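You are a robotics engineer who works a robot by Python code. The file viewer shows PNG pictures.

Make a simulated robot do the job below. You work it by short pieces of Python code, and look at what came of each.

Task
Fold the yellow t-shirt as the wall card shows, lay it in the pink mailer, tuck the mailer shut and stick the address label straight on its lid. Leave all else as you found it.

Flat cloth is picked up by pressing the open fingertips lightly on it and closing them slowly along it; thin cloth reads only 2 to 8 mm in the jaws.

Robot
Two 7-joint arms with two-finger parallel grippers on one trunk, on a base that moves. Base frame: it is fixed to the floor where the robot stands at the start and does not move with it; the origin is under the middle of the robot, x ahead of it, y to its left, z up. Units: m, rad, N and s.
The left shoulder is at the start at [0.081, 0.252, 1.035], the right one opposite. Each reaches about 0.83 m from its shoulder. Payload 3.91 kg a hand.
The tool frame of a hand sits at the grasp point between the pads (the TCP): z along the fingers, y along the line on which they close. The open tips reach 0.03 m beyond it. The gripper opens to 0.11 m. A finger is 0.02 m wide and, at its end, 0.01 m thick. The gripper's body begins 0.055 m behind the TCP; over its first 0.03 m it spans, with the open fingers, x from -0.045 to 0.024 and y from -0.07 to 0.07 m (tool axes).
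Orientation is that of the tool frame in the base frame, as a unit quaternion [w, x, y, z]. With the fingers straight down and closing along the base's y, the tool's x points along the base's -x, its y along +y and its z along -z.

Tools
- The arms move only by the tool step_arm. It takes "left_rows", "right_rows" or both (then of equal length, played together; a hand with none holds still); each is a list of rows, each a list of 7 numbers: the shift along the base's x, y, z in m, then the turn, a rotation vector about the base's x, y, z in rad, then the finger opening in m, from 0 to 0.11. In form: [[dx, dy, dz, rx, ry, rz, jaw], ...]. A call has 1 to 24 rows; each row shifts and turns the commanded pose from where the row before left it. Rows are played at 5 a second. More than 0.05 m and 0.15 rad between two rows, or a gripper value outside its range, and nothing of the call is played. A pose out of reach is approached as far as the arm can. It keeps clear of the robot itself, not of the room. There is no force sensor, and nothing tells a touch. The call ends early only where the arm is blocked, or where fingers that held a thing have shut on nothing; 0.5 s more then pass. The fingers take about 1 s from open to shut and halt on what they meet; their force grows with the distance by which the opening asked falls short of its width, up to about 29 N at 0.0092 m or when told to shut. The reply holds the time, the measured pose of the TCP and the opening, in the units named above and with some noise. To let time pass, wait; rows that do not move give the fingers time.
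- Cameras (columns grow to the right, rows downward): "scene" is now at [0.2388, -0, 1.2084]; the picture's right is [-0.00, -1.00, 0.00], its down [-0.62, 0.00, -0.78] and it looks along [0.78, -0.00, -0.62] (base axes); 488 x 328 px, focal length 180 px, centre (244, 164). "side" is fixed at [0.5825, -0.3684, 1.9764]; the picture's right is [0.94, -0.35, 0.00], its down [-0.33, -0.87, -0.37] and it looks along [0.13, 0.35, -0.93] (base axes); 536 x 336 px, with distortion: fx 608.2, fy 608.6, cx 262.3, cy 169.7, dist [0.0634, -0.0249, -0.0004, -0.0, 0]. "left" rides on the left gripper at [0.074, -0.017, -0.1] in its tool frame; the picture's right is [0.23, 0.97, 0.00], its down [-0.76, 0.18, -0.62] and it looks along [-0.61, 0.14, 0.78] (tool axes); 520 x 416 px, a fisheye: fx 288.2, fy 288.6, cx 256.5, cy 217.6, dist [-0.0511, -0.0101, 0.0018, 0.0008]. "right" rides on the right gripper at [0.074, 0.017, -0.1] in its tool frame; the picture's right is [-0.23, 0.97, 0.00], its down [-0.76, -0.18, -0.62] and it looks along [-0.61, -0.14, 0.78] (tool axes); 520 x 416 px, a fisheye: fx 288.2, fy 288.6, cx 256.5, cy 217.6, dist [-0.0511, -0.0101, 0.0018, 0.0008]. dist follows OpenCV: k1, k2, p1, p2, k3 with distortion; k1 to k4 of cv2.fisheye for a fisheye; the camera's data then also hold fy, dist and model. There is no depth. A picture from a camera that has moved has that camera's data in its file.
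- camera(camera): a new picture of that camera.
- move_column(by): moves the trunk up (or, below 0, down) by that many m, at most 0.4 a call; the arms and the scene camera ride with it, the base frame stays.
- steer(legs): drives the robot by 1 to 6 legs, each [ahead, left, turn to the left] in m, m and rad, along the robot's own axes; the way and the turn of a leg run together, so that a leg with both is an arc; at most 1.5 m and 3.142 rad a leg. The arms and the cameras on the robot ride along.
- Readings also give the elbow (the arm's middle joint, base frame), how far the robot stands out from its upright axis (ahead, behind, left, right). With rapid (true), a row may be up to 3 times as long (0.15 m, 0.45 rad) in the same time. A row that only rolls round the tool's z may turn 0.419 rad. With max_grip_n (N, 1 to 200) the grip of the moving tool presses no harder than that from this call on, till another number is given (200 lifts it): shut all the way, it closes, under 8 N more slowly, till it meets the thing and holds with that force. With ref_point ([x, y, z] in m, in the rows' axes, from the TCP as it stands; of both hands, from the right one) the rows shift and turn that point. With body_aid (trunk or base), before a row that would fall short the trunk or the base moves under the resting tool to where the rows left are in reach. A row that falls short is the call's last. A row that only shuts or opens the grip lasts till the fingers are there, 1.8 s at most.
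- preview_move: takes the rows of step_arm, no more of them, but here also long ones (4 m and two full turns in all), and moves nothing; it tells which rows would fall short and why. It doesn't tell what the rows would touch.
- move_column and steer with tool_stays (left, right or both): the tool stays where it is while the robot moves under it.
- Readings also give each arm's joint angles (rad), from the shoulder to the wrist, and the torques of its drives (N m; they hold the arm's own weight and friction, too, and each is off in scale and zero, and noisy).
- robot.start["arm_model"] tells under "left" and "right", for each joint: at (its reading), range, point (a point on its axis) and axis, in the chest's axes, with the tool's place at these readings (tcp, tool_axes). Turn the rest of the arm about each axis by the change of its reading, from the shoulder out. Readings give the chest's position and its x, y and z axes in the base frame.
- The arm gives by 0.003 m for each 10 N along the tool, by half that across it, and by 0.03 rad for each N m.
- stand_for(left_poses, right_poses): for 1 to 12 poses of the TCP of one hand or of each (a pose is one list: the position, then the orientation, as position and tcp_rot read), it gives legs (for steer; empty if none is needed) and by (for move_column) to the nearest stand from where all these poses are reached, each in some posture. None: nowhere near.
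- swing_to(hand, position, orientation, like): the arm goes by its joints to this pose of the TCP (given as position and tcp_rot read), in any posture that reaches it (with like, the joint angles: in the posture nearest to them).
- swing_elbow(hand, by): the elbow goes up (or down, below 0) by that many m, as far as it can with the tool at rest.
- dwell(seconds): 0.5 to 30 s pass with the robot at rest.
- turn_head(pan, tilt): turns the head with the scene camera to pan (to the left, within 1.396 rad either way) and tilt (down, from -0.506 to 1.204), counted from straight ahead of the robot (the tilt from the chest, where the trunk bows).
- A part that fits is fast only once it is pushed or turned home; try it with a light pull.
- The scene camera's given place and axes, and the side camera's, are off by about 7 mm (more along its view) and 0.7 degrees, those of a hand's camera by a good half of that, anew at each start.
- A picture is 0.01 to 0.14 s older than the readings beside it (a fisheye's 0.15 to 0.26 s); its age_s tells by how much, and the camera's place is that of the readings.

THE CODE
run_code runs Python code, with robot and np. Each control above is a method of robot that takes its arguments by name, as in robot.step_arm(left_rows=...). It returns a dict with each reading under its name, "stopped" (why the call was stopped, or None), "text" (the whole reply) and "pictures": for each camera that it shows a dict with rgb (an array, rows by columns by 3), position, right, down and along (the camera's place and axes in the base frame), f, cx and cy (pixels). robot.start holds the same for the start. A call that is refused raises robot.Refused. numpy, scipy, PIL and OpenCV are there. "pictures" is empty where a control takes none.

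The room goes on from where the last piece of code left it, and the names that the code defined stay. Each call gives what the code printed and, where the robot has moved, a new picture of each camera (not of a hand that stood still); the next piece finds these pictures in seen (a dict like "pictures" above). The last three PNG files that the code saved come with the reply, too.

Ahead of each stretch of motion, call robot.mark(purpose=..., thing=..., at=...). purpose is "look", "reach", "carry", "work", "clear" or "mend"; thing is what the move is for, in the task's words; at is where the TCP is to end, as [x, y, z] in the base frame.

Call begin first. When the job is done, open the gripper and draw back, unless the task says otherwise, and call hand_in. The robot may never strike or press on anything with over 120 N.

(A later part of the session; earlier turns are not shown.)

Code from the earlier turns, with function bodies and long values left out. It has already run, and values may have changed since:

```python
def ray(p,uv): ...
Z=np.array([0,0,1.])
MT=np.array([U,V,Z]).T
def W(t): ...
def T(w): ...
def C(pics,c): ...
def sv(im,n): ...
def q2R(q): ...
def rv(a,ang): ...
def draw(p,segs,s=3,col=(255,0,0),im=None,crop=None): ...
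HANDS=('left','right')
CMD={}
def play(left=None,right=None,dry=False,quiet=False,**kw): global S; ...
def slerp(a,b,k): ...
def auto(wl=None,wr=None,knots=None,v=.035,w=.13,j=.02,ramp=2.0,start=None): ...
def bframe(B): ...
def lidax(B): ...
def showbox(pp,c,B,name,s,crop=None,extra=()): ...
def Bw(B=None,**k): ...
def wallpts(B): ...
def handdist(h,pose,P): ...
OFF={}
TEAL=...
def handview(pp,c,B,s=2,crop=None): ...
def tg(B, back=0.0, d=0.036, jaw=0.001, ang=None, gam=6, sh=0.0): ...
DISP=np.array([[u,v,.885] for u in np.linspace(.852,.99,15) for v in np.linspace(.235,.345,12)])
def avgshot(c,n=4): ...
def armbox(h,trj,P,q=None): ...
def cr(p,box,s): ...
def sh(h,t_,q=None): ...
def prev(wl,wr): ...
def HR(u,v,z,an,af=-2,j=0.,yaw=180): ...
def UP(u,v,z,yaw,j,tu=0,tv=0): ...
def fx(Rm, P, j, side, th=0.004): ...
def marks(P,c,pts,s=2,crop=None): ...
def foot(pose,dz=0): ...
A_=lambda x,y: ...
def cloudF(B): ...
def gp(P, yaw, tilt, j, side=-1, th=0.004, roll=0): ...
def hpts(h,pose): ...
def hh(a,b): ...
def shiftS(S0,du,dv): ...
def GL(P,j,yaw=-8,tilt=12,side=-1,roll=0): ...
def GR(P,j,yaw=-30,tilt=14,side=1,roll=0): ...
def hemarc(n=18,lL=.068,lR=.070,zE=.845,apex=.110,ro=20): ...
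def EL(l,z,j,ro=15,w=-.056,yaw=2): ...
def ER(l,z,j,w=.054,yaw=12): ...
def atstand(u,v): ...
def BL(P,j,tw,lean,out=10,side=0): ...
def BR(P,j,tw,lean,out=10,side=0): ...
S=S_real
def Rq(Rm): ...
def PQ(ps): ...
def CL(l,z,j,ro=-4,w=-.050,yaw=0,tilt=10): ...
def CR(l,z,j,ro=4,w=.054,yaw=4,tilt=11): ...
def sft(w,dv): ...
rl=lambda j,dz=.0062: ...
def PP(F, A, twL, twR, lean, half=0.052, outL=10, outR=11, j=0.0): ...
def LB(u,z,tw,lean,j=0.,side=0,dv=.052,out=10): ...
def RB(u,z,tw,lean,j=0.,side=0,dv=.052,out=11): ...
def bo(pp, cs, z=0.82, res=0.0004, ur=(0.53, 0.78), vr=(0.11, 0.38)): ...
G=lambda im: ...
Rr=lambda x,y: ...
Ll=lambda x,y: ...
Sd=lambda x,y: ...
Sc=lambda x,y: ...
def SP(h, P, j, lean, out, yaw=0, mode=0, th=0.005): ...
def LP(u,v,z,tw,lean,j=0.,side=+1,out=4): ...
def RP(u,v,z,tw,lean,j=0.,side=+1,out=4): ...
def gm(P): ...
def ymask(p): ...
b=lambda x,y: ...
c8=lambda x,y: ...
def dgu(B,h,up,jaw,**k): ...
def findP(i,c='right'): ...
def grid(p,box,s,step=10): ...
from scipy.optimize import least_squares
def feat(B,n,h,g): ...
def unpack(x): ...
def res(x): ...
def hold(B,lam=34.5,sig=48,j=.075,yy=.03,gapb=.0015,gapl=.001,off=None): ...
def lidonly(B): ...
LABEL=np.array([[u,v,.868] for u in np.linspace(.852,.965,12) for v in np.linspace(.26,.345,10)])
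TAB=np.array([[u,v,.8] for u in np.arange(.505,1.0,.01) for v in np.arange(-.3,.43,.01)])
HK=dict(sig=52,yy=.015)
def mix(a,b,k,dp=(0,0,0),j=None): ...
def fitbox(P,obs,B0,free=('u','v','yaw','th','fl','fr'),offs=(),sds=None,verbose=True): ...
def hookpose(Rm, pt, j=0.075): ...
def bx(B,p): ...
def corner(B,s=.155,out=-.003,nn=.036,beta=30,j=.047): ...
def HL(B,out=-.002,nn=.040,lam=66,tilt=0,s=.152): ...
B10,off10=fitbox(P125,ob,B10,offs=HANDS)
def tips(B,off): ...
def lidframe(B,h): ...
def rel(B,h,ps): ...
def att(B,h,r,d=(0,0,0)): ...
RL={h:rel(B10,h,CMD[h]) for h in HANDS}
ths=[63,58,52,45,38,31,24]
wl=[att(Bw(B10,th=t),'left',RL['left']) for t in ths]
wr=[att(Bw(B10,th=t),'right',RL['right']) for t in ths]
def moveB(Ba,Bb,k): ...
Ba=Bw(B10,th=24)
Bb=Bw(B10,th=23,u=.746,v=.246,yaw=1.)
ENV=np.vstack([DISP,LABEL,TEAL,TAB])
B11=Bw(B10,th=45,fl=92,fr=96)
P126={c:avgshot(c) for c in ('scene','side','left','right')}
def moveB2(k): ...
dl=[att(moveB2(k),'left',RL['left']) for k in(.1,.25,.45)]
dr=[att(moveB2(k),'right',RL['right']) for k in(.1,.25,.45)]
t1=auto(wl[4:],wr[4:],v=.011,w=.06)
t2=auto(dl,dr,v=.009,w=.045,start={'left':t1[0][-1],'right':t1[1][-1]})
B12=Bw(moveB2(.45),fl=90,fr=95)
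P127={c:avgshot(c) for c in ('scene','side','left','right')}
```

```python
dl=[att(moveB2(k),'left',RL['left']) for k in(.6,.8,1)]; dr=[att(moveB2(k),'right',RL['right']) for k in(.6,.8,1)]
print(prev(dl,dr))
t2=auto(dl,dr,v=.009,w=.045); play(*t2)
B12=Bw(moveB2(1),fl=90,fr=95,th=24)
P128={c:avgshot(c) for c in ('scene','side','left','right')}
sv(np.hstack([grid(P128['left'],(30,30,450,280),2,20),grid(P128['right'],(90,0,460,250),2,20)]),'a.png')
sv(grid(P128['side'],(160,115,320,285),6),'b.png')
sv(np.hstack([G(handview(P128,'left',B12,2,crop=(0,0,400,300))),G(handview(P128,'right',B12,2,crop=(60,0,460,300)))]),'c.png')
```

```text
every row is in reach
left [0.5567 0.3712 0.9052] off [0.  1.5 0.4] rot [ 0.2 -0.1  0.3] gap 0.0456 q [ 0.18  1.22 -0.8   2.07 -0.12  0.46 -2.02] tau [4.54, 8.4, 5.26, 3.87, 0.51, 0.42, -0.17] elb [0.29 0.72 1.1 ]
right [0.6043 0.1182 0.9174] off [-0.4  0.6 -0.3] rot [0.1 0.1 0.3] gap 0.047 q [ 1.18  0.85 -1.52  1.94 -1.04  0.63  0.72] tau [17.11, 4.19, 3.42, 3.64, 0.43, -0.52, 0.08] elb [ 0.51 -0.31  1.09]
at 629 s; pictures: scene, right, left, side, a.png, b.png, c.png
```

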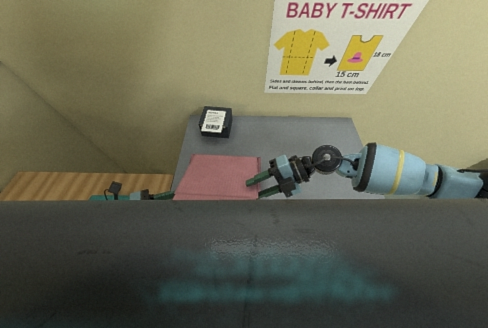

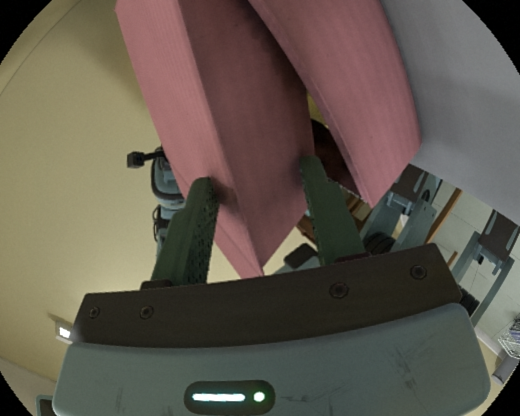

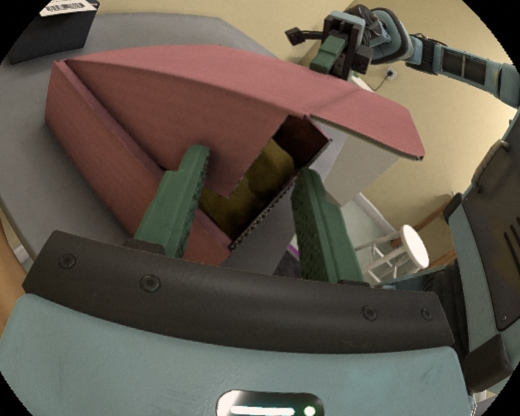

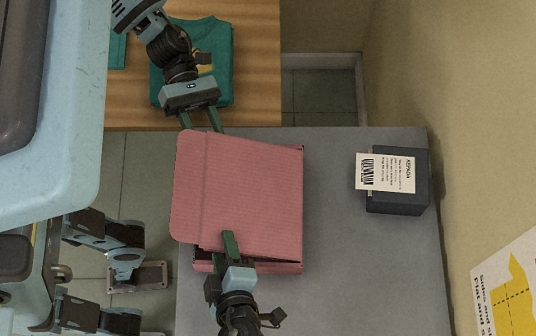

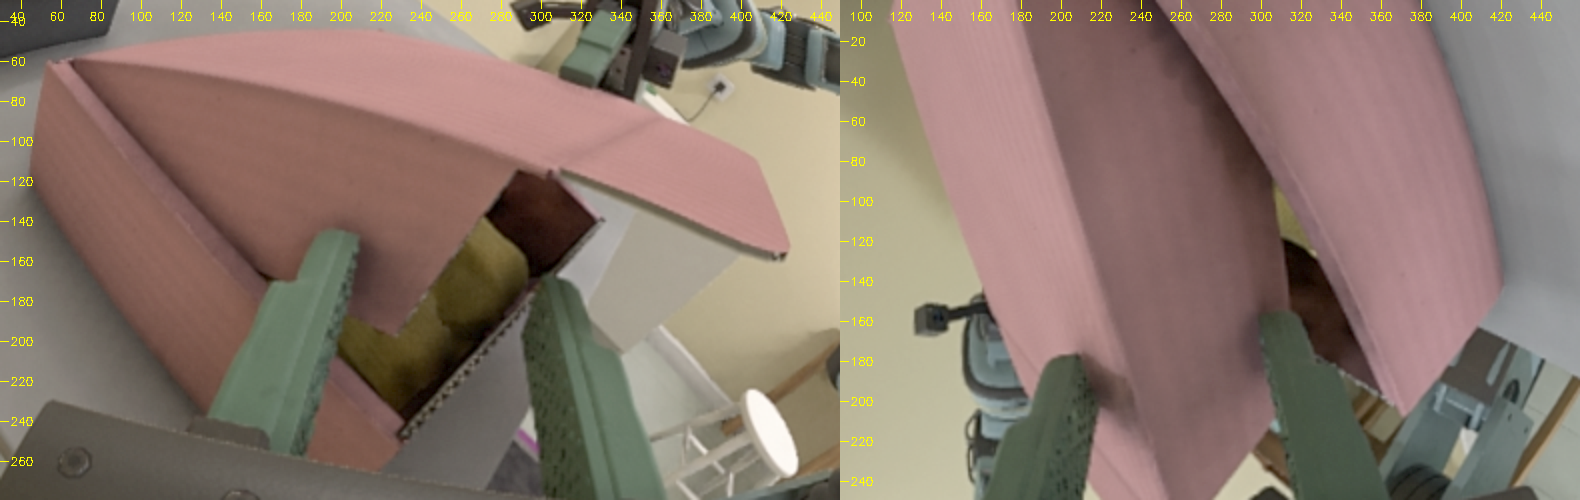

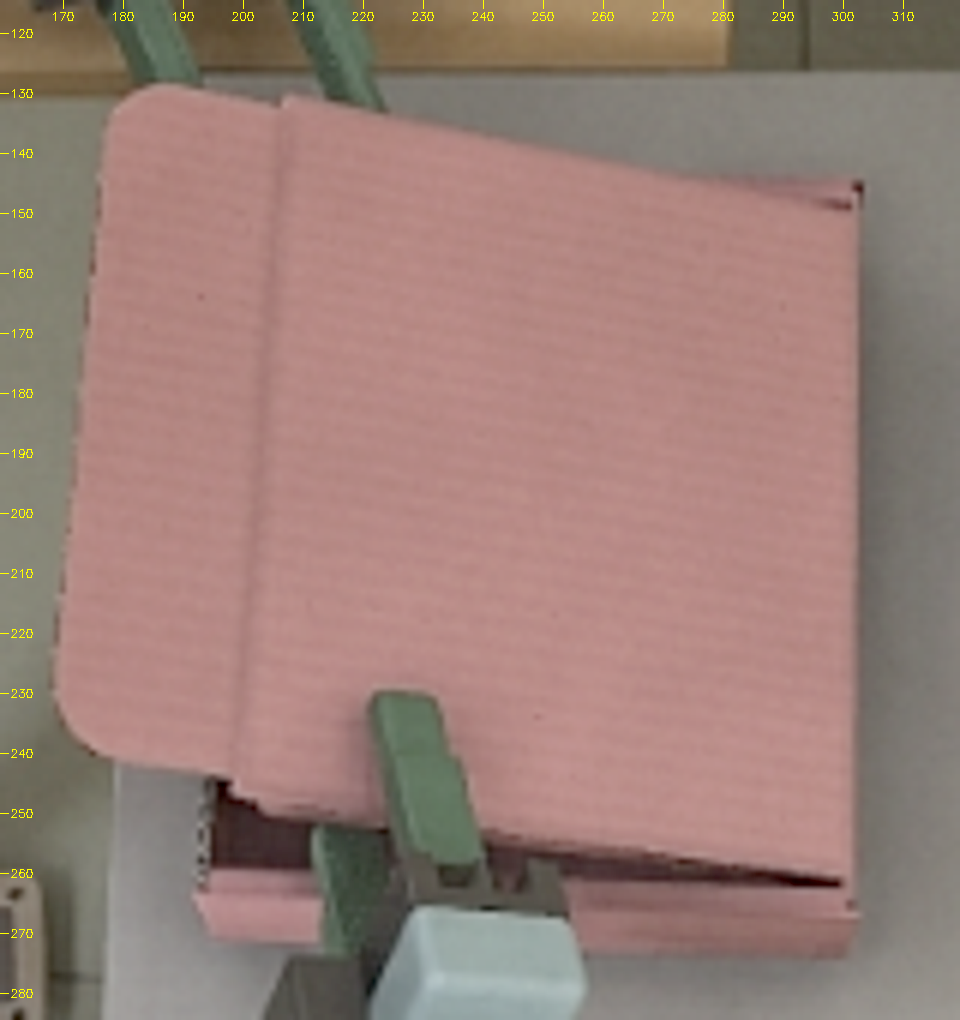

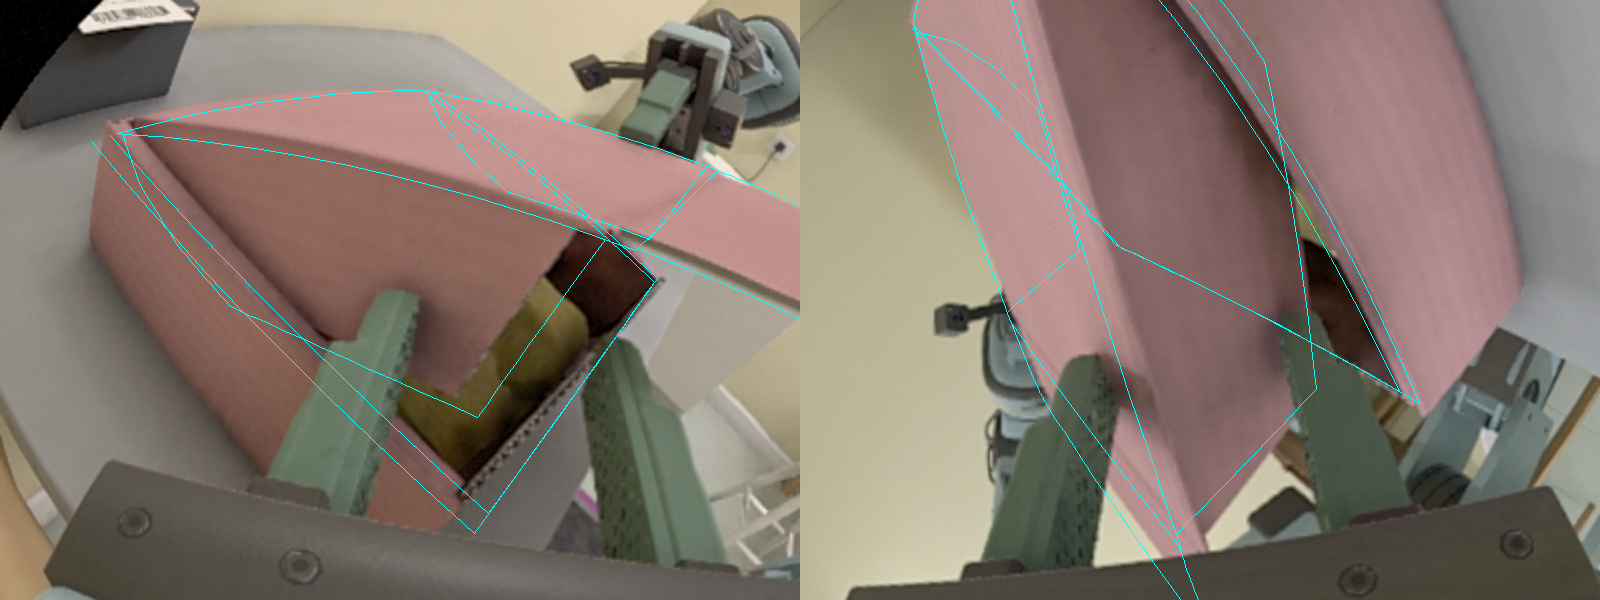

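```python
ob=[('side','crease','left',(206.6,130.5)),('side','crease','right',(198,247)),('side','bout','left',(303,144.7)),('side','bout','right',(302.8,266.5)),('side','fout','right',(191.7,263.5)),('side','hinge','left',(302,149.5)),('side','hinge','right',(301,261.5)),
('left','dlow','left',(227.5,197)),('left','dtop','left',(289,115)),('left','crease','left',(307.5,118)),('left','hinge','left',(67,60)),('left','frim','left',(231,246)),('left','fout','right',(332,139)),('right','dtop','right',(259,264)),('right','fout','right',(372,207)),('right','bout','left',(115,11))]
B12,off12=fitbox(P128,ob,B12,offs=HANDS); tips(B12,off12)
for h in HANDS: OFF[h]=off12[h].copy()
OFFh=np.array([-.001,-.001,.003])
hl=hold(B12,gapb=.006,gapl=.006,off=OFFh,**HK); c0=CMD['left']
wl=[[c0[0]+[-.006,.034,.010],c0[1],c0[2]],[np.array([.605,.408,.952]),slerp(c0[1],hl[1],.35),.055],[np.array([.688,.352,.965]),slerp(c0[1],hl[1],.75),.07],[hl[0]+[.006,.012,.028],hl[1],hl[2]],hl]
print(prev(wl,None)); tl,_=auto(wl,None,v=.024,w=.11); sh('left',tl)
for dv in(0,.006):
    B_=Bw(B12,v=B12['v']+dv); P_=np.vstack([cloudF(B_),lidonly(B_)]); print(np.array([handdist('left',a,P_+OFFh) for a in tl]).min(1).round(3))
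print(min(hh(a,CMD['right']) for a in tl),min(handdist('left',a,ENV).min() for a in tl))
```

```text
{'u': 0.7455, 'v': 0.2384, 'yaw': -1.4308, 'th': 22.9389, 'fl': 90.5758, 'fr': 107.722} {'left': array([ 0.0004, -0.003 ,  0.0033]), 'right': array([-0.0004, -0.0023, -0.0013])} [[0.6, -0.0], [0.6, -0.4], [-0.3, -0.1], [-1.4, 1.1], [0.4, 0.5], [0.1, 0.6], [0.2, -1.4], [0.5, 0.6], [-0.1, 0.2], [-1.1, -0.5], [-1.2, -0.7], [2.0, 0.0], [-0.8, 0.8], [0.5, 0.7], [-0.6, -0.6], [-0.3, -0.7]]
left 1 [(0.199, -0.0182, 0.05), (0.1993, -0.0181, 0.03)]
left -1 [(0.1581, 0.0021, 0.0495), (0.1584, 0.0022, 0.0295)]
right 1 [(0.1587, -0.0043, 0.0389), (0.1387, -0.0051, 0.0388)]
right -1 [(0.1598, -0.0282, -0.0016), (0.1398, -0.029, -0.0017)]
every row is in reach
   left 17 err 0.0001 mg 0.44 (row 2 j4) step 0.28 q [ 1.31  0.4  -1.28  1.07 -1.15  1.51 -0.88]
[0.008 0.024 0.022 0.016 0.017 0.021 0.024 0.027 0.03  0.034 0.038 0.038 0.035 0.029 0.019 0.009 0.008]
[0.003 0.02  0.018 0.01  0.012 0.016 0.02  0.026 0.028 0.034 0.038 0.038 0.035 0.029 0.019 0.009 0.008]
0.1039 0.0198
at 629 s; pictures: scene, side
```

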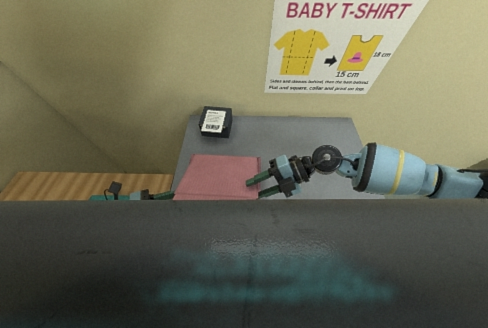

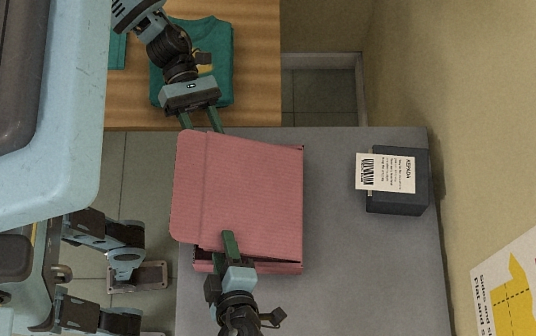

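```python
wl[1][0]=np.array([.608,.414,.955])
tl,_=auto(wl[:2],None,v=.024,w=.10)
robot.mark(purpose='reach',thing='pink mailer, hinge (to hold it down)',at=[float(x) for x in W(hl[0])])
play(tl)
P129={c:avgshot(c) for c in ('side','left','right')}
sv(np.hstack([G(handview(P129,'left',B12,2,crop=(0,0,400,400))),G(handview(P129,'right',B12,2,crop=(60,0,460,400)))]),'a.png')
sv(grid(P129['side'],(160,115,320,285),6),'b.png')
```

```text
left [0.6083 0.4155 0.9546] off [ 0.3  1.5 -0.4] rot [0.3 0.2 0.1] gap 0.0556 q [ 0.69  1.29 -0.93  1.96 -0.69  0.81 -1.19] tau [7.83, 10.02, 7.11, 1.77, 0.91, -0.22, -0.1] elb [0.34 0.73 1.14]
at 631 s; pictures: scene, left, side, a.png, b.png
```

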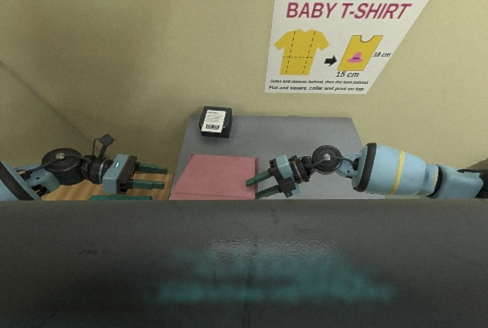

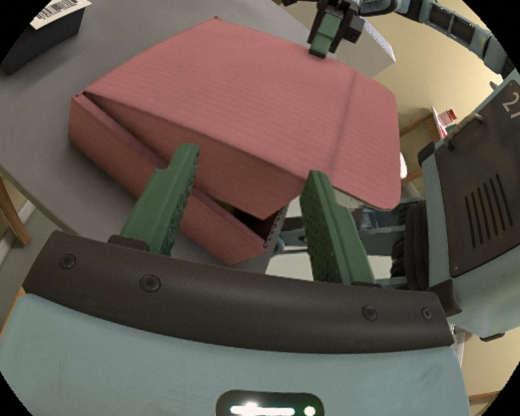

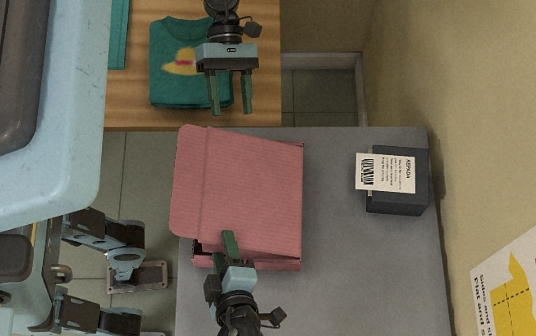

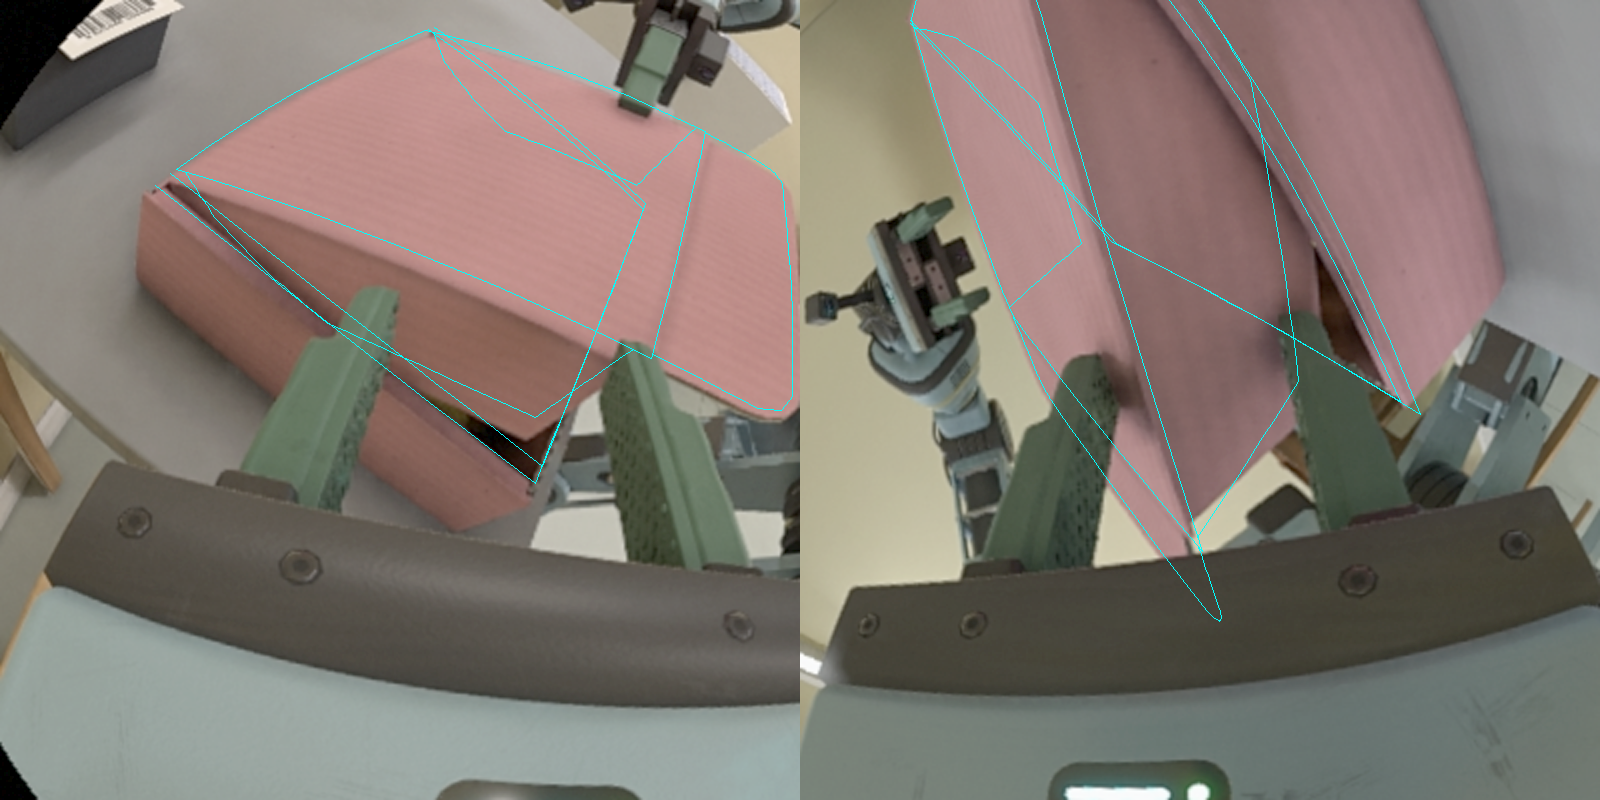

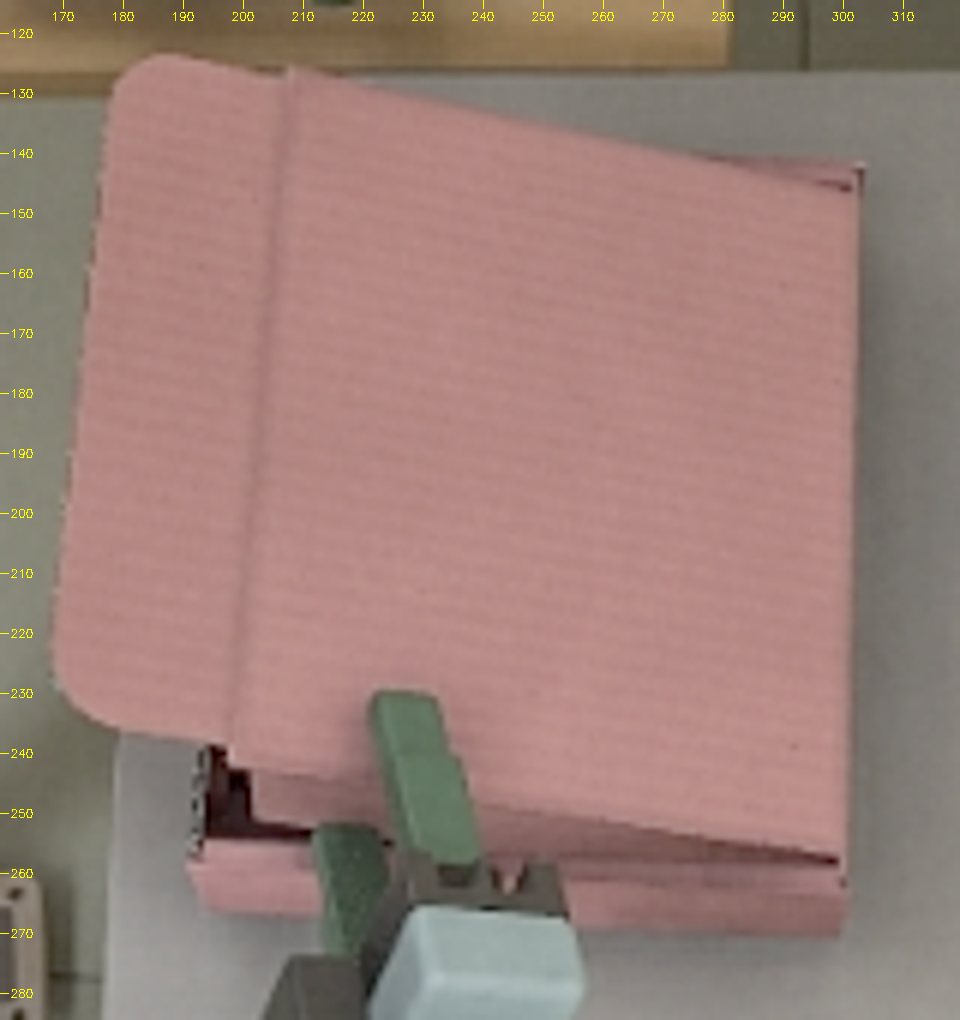

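```python
ob=[('side','crease','left',(207.6,125.3)),('side','crease','right',(197.5,241.5)),('side','bout','left',(303.3,141.5)),('side','bout','right',(301,263.3)),('side','fout','right',(190.6,258.3)),('side','hinge','left',(302,146.3)),('side','hinge','right',(300,258)),
('left','dlow','left',(263,220)),('left','hinge','left',(85,92)),('left','bout','left',(72,97)),('left','bout','right',(215,16)),('left','frim','left',(266,240)),('right','dtop','right',(255,260)),('right','fout','right',(361.5,198.5)),('right','bout','left',(115,11))]
B13,off13=fitbox(P129,ob,Bw(B12,fl=89,fr=89),offs=HANDS); tips(B13,off13)
for h in HANDS: OFF[h]=off13[h].copy()
hl=hold(B13,gapb=.007,gapl=.006,off=OFFh,**HK); c0=CMD['left']
wl=[[np.array([.688,.358,.967]),slerp(c0[1],hl[1],.62),.07],[hl[0]+[.006,.012,.028],hl[1],hl[2]],hl]
print(prev(wl,None)); tl,_=auto(wl,None,v=.022,w=.11); sh('left',tl)
P_=np.vstack([cloudF(B13),lidonly(B13)]); d=np.array([handdist('left',a,P_+OFFh) for a in tl]).min(1).round(3); print(d,min(handdist('left',a,ENV).min() for a in tl))
if d.min()>.007:
    play(tl)
    P130={c:avgshot(c) for c in ('side','left','scene')}
    sv(np.hstack([G(cr(P130['left'],(60,0,460,300),2)),G(handview(P130,'left',B13,2,crop=(60,0,460,300)))]),'a.png')
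    sv(np.hstack([G(cr(P130['side'],(190,110,380,280),4)),G(cr(P130['scene'],(170,105,290,190),8))]),'b.png')
```

```text
{'u': 0.7445, 'v': 0.2454, 'yaw': -2.1258, 'th': 23.4387, 'fl': 86.2472, 'fr': 79.6162} {'left': array([-0.0011, -0.0047,  0.0016]), 'right': array([-0.0005, -0.0017, -0.0022])} [[0.2, 0.6], [0.3, -0.2], [-0.4, 0.0], [-0.8, 0.3], [0.5, 0.7], [0.3, 0.7], [-0.3, -1.7], [-0.2, -0.1], [-0.5, -1.3], [0.2, 0.4], [0.0, 0.1], [0.2, 0.8], [-0.4, -0.6], [0.3, 0.9], [0.1, -0.4]]
left 1 [(0.1847, 0.0252, -0.0068), (0.1828, 0.0193, -0.0258)]
left -1 [(0.1315, 0.0411, -0.0062), (0.1295, 0.0352, -0.0252)]
right 1 [(0.1562, 0.0049, 0.0381), (0.1362, 0.004, 0.0379)]
right -1 [(0.1578, -0.019, -0.0023), (0.1378, -0.02, -0.0025)]
every row is in reach
   left 13 err 0.0001 mg 0.44 (row 10 j6) step 0.11 q [ 1.3   0.4  -1.25  1.06 -1.17  1.54 -0.89]
[0.02  0.023 0.029 0.031 0.034 0.038 0.039 0.038 0.034 0.028 0.017 0.01  0.008] 0.0399
left [0.7388 0.2717 0.9018] off [-0.2  1.5  0.2] rot [0.1 0.1 0.1] gap 0.0748 q [ 1.3   0.4  -1.25  1.07 -1.18  1.54 -0.89] tau [17.84, -0.25, 6.25, 1.74, 0.8, -0.12, -0.07] elb [0.56 0.53 1.08]
at 634 s; pictures: scene, left, side, a.png, b.png
```

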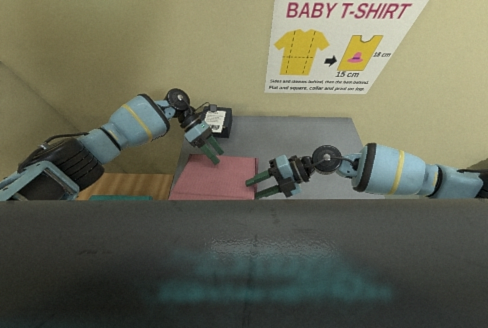

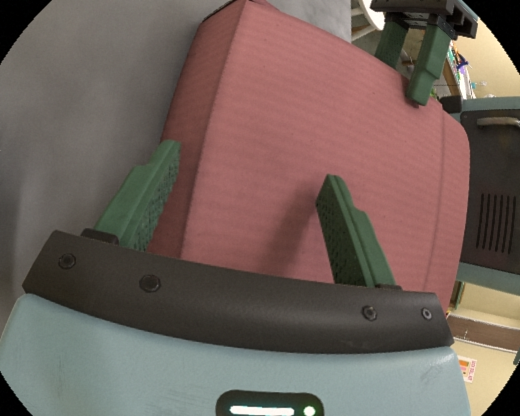

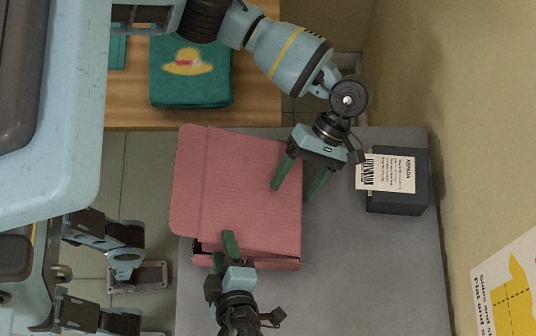

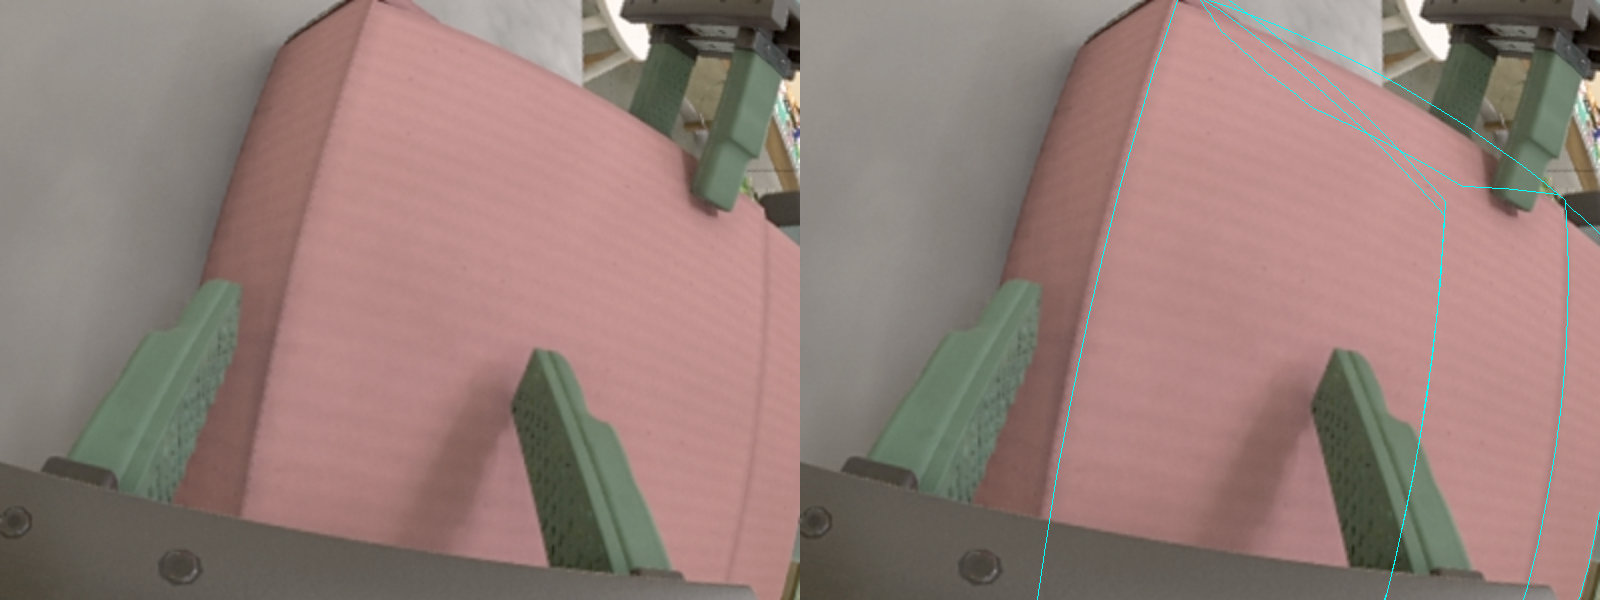

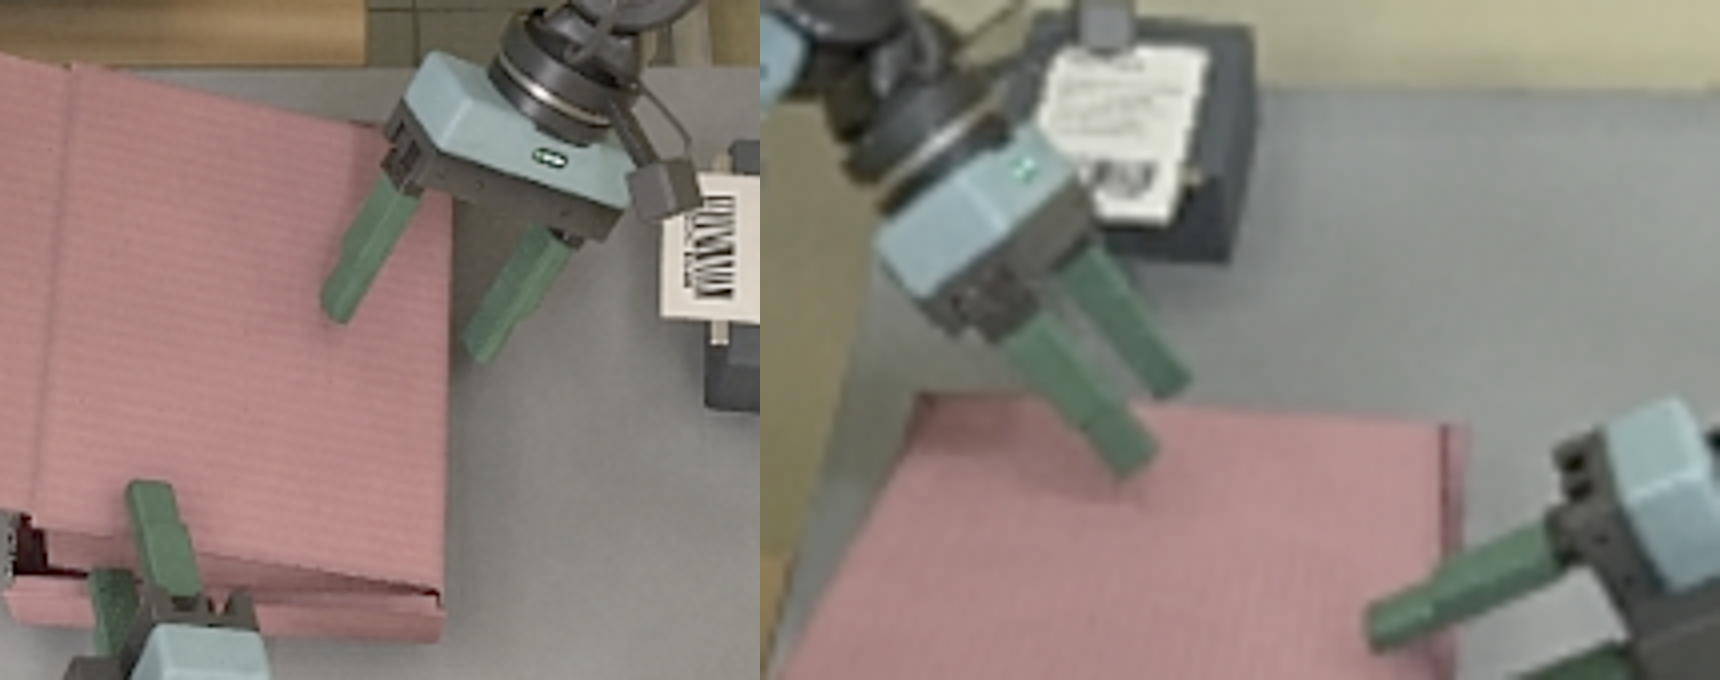

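```python
def linefit(p,items,off0,sd=.004):
    cam=T(p['position'])
    def res(x):
        r=[]
        for A_,dirn,px in items:
            d=MT.T@ray(p,np.array(px,float)); nrm=np.cross(d,dirn); nrm/=np.linalg.norm(nrm); w=A_+x-cam; dist=np.linalg.norm(w-dirn*(w@dirn))/np.linalg.norm(np.cross(d,dirn))
            r.append((w@nrm)/dist*288/1.5)
        return np.r_[r,(x-off0)/sd]
    f=least_squares(res,off0,x_scale=.001); return f.x,res(f.x).round(1)
o,e,y,n=lidax(B13); _,Rb=bframe(B13)
it=[(o+Rb@[.0007,0,.0007],y,px) for px in[(181.5,258.5),(201.5,160),(225,67.5),(247.5,1.5)]]+[(o+e*B13['Lp']-n*.001,y,px) for px in[(425,287.5),(440,200),(443,115)]]+[(o+Rb@[.001,0,-.063],y,px) for px in[(160,140),(201.5,21.5)]]+[(o-y*B13['a'],e,px) for px in[(310,31),(385,67.5)]]
offh,r_=linefit(C(P130,'left'),it,OFFh); print(offh.round(4),r_)
p=T(S['left_position'])-offh; Rm=MT.T@q2R(S['left_tcp_rot']); j=S['left_finger_gap']
q=p+Rm@[-.01,j/2,.03]; print('near: s',(q-o)@e,'above lid centre plane',-(q-o)@n); q=p+Rm@[-.01,-j/2,.03]; print('far',((q-o)@Rb).round(4))
sv(draw(C(P130,'left'),[W(f_) for f_ in foot([T(S['left_position']),Rm,j])],s=4,crop=(130,110,400,260)),'a.png')
```

```text
[-0.0004  0.0065  0.0006] [-0.7  0.2  0.1  0.9  0.4 -0.  -0.  -1.1  0.5 -1.3  0.7  0.1  1.9 -0.6]
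near: s 0.0627373983510293 above lid centre plane 0.009711952577616763
far [ 0.0079  0.0091 -0.0086]
at 634 s; pictures: a.png
```

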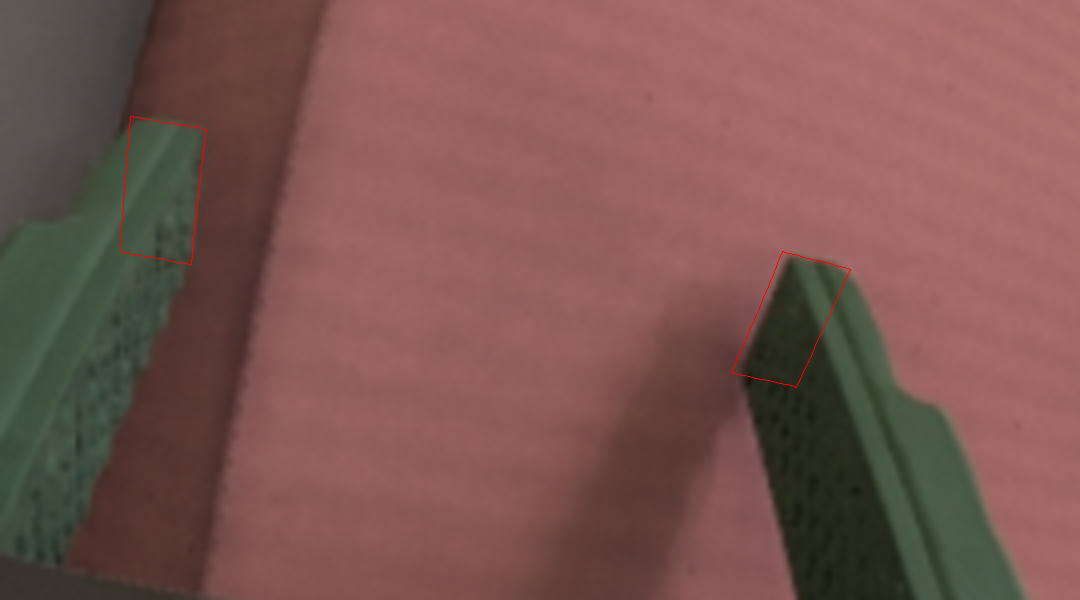

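```python
c0=CMD['left']; hl=[c0[0]+Rb@[-.004,0,-.0088],c0[1],c0[2]]
tl,_=auto([hl],None,v=.004); play(tl)
P131={c:avgshot(c) for c in ('side','left','right')}
sv(np.hstack([G(cr(P131['left'],(130,90,400,260),3)),G(cr(P130['left'],(130,90,400,260),3))]),'a.png')
sv(np.hstack([G(cr(P131['right'],(150,120,400,290),3)),G(cr(P129['right'],(150,120,400,290),3))]),'b.png')
sv(grid(P131['side'],(160,115,320,285),6),'c.png')
```

```text
left [0.735  0.2713 0.894 ] off [0.1 1.  1.2] rot [-0.1  0.3  0.2] gap 0.0748 q [ 1.28  0.4  -1.25  1.07 -1.18  1.53 -0.9 ] tau [16.86, 0.15, 4.72, 1.19, 0.36, 0.07, -0.2] elb [0.56 0.53 1.08]
at 635 s; pictures: scene, left, side, a.png, b.png, c.png
```

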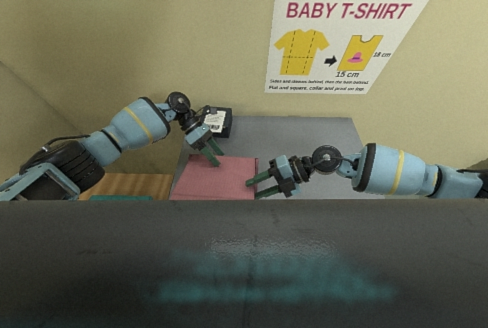

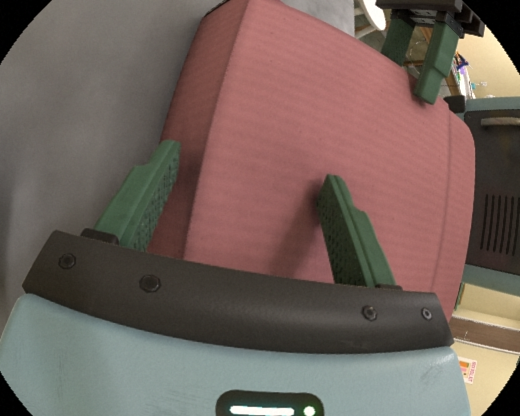

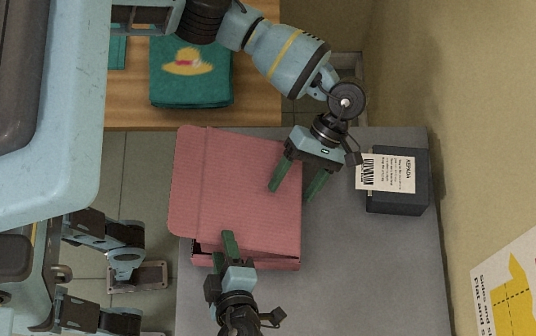

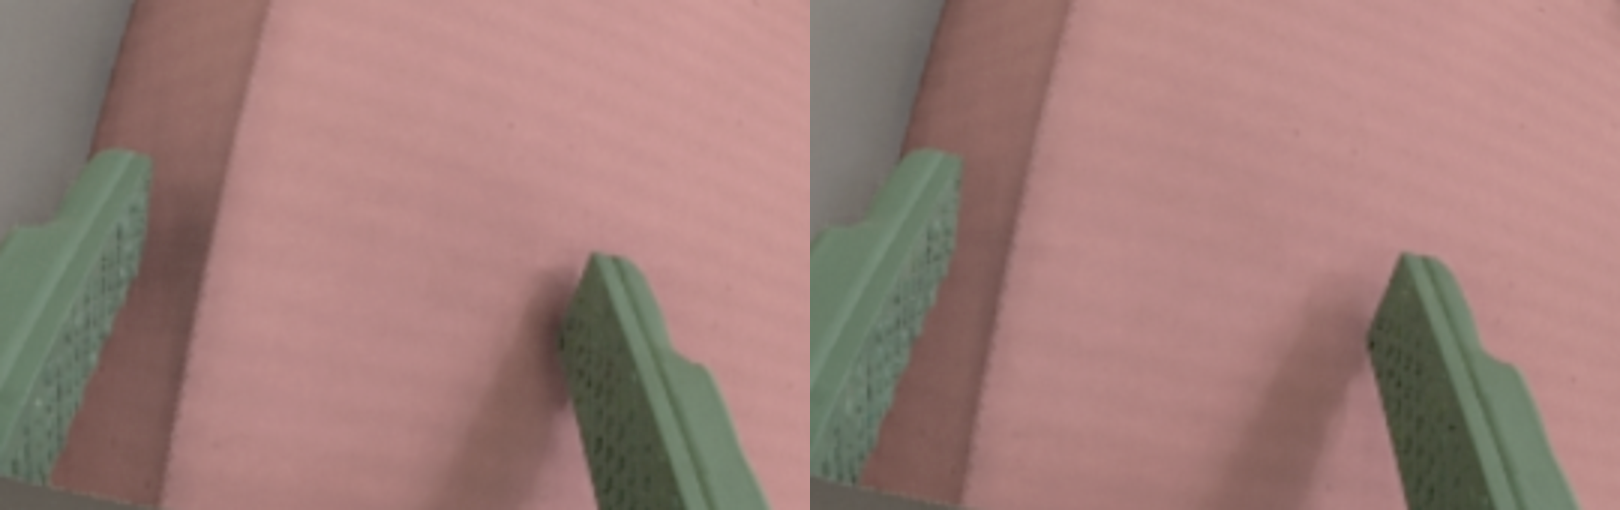

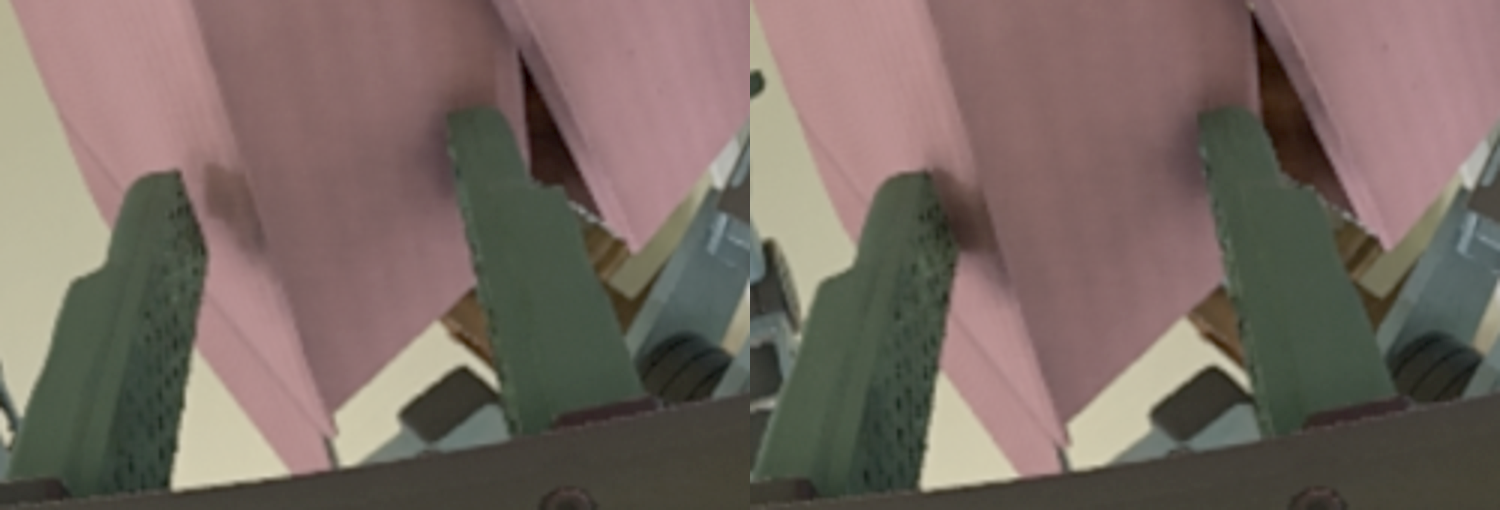

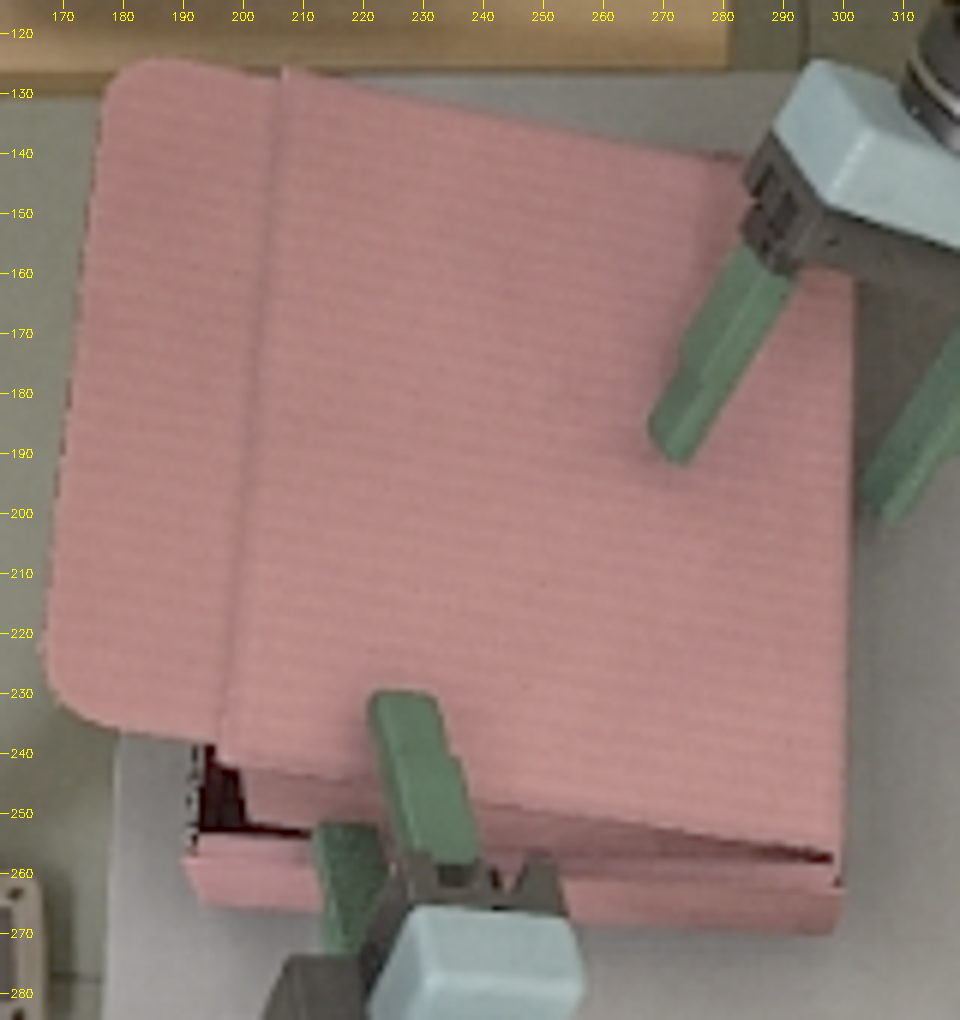

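```python
B14=Bw(B13,u=.743,v=.2458,th=22.5,fl=88,fr=88); c1=CMD['right']
pg=list(tg(B14,back=.030,d=.038,jaw=.028,ang=0,gam=2))
wr=[mix(c1,pg,.08,(0,-.018,.003)),mix(c1,pg,.45,(0,-.020,.002)),mix(c1,pg,.85,(0,-.008,0)),pg]
print(pg[0],prev(None,wr)); _,tr=auto(None,wr,v=.018,w=.09); sh('right',tr)
P_=np.vstack([cloudF(B14),lidonly(B14)]); d=np.array([handdist('right',a,P_+OFF['right']) for a in tr]); print(d.T.round(3))
if d[1:].min()>.004:
    robot.mark(purpose='reach',thing='pink mailer, tuck flap',at=[float(x) for x in W(tg(B14,back=.002,d=.038,ang=0,gam=2)[0])])
    play(None,tr)
    P132={c:avgshot(c) for c in ('side','left','right')}
    sv(np.hstack([grid(P132['right'],(180,0,420,220),3),G(handview(P132,'right',B14,3,crop=(180,0,420,220)))]),'a.png')
    sv(grid(P132['side'],(160,115,320,285),6),'c.png')
```

```text
[0.5182 0.1002 0.9524] every row is in reach
   right 9 err 0.0000 mg 0.35 (row 8 j4) step 0.12 q [ 0.47  0.99 -1.06  2.16 -0.51  0.49 -0.07]
[[0.011 0.021 0.025 0.025 0.024 0.024 0.028 0.023 0.02 ]
 [0.008 0.01  0.014 0.018 0.019 0.02  0.022 0.021 0.02 ]
 [0.077 0.089 0.096 0.1   0.102 0.101 0.095 0.089 0.086]
 [0.102 0.114 0.121 0.125 0.126 0.124 0.121 0.117 0.114]]
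right [0.5176 0.1015 0.9517] off [-0.6  1.3 -0.7] rot [-0.1 -0.1 -0.2] gap 0.0276 q [ 0.46  0.98 -1.05  2.17 -0.53  0.49 -0.06] tau [7.56, 7.42, 2.17, 4.68, 0.37, 0.43, 0.04] elb [ 0.37 -0.35  1.03]
at 638 s; pictures: scene, right, side, a.png, c.png
```

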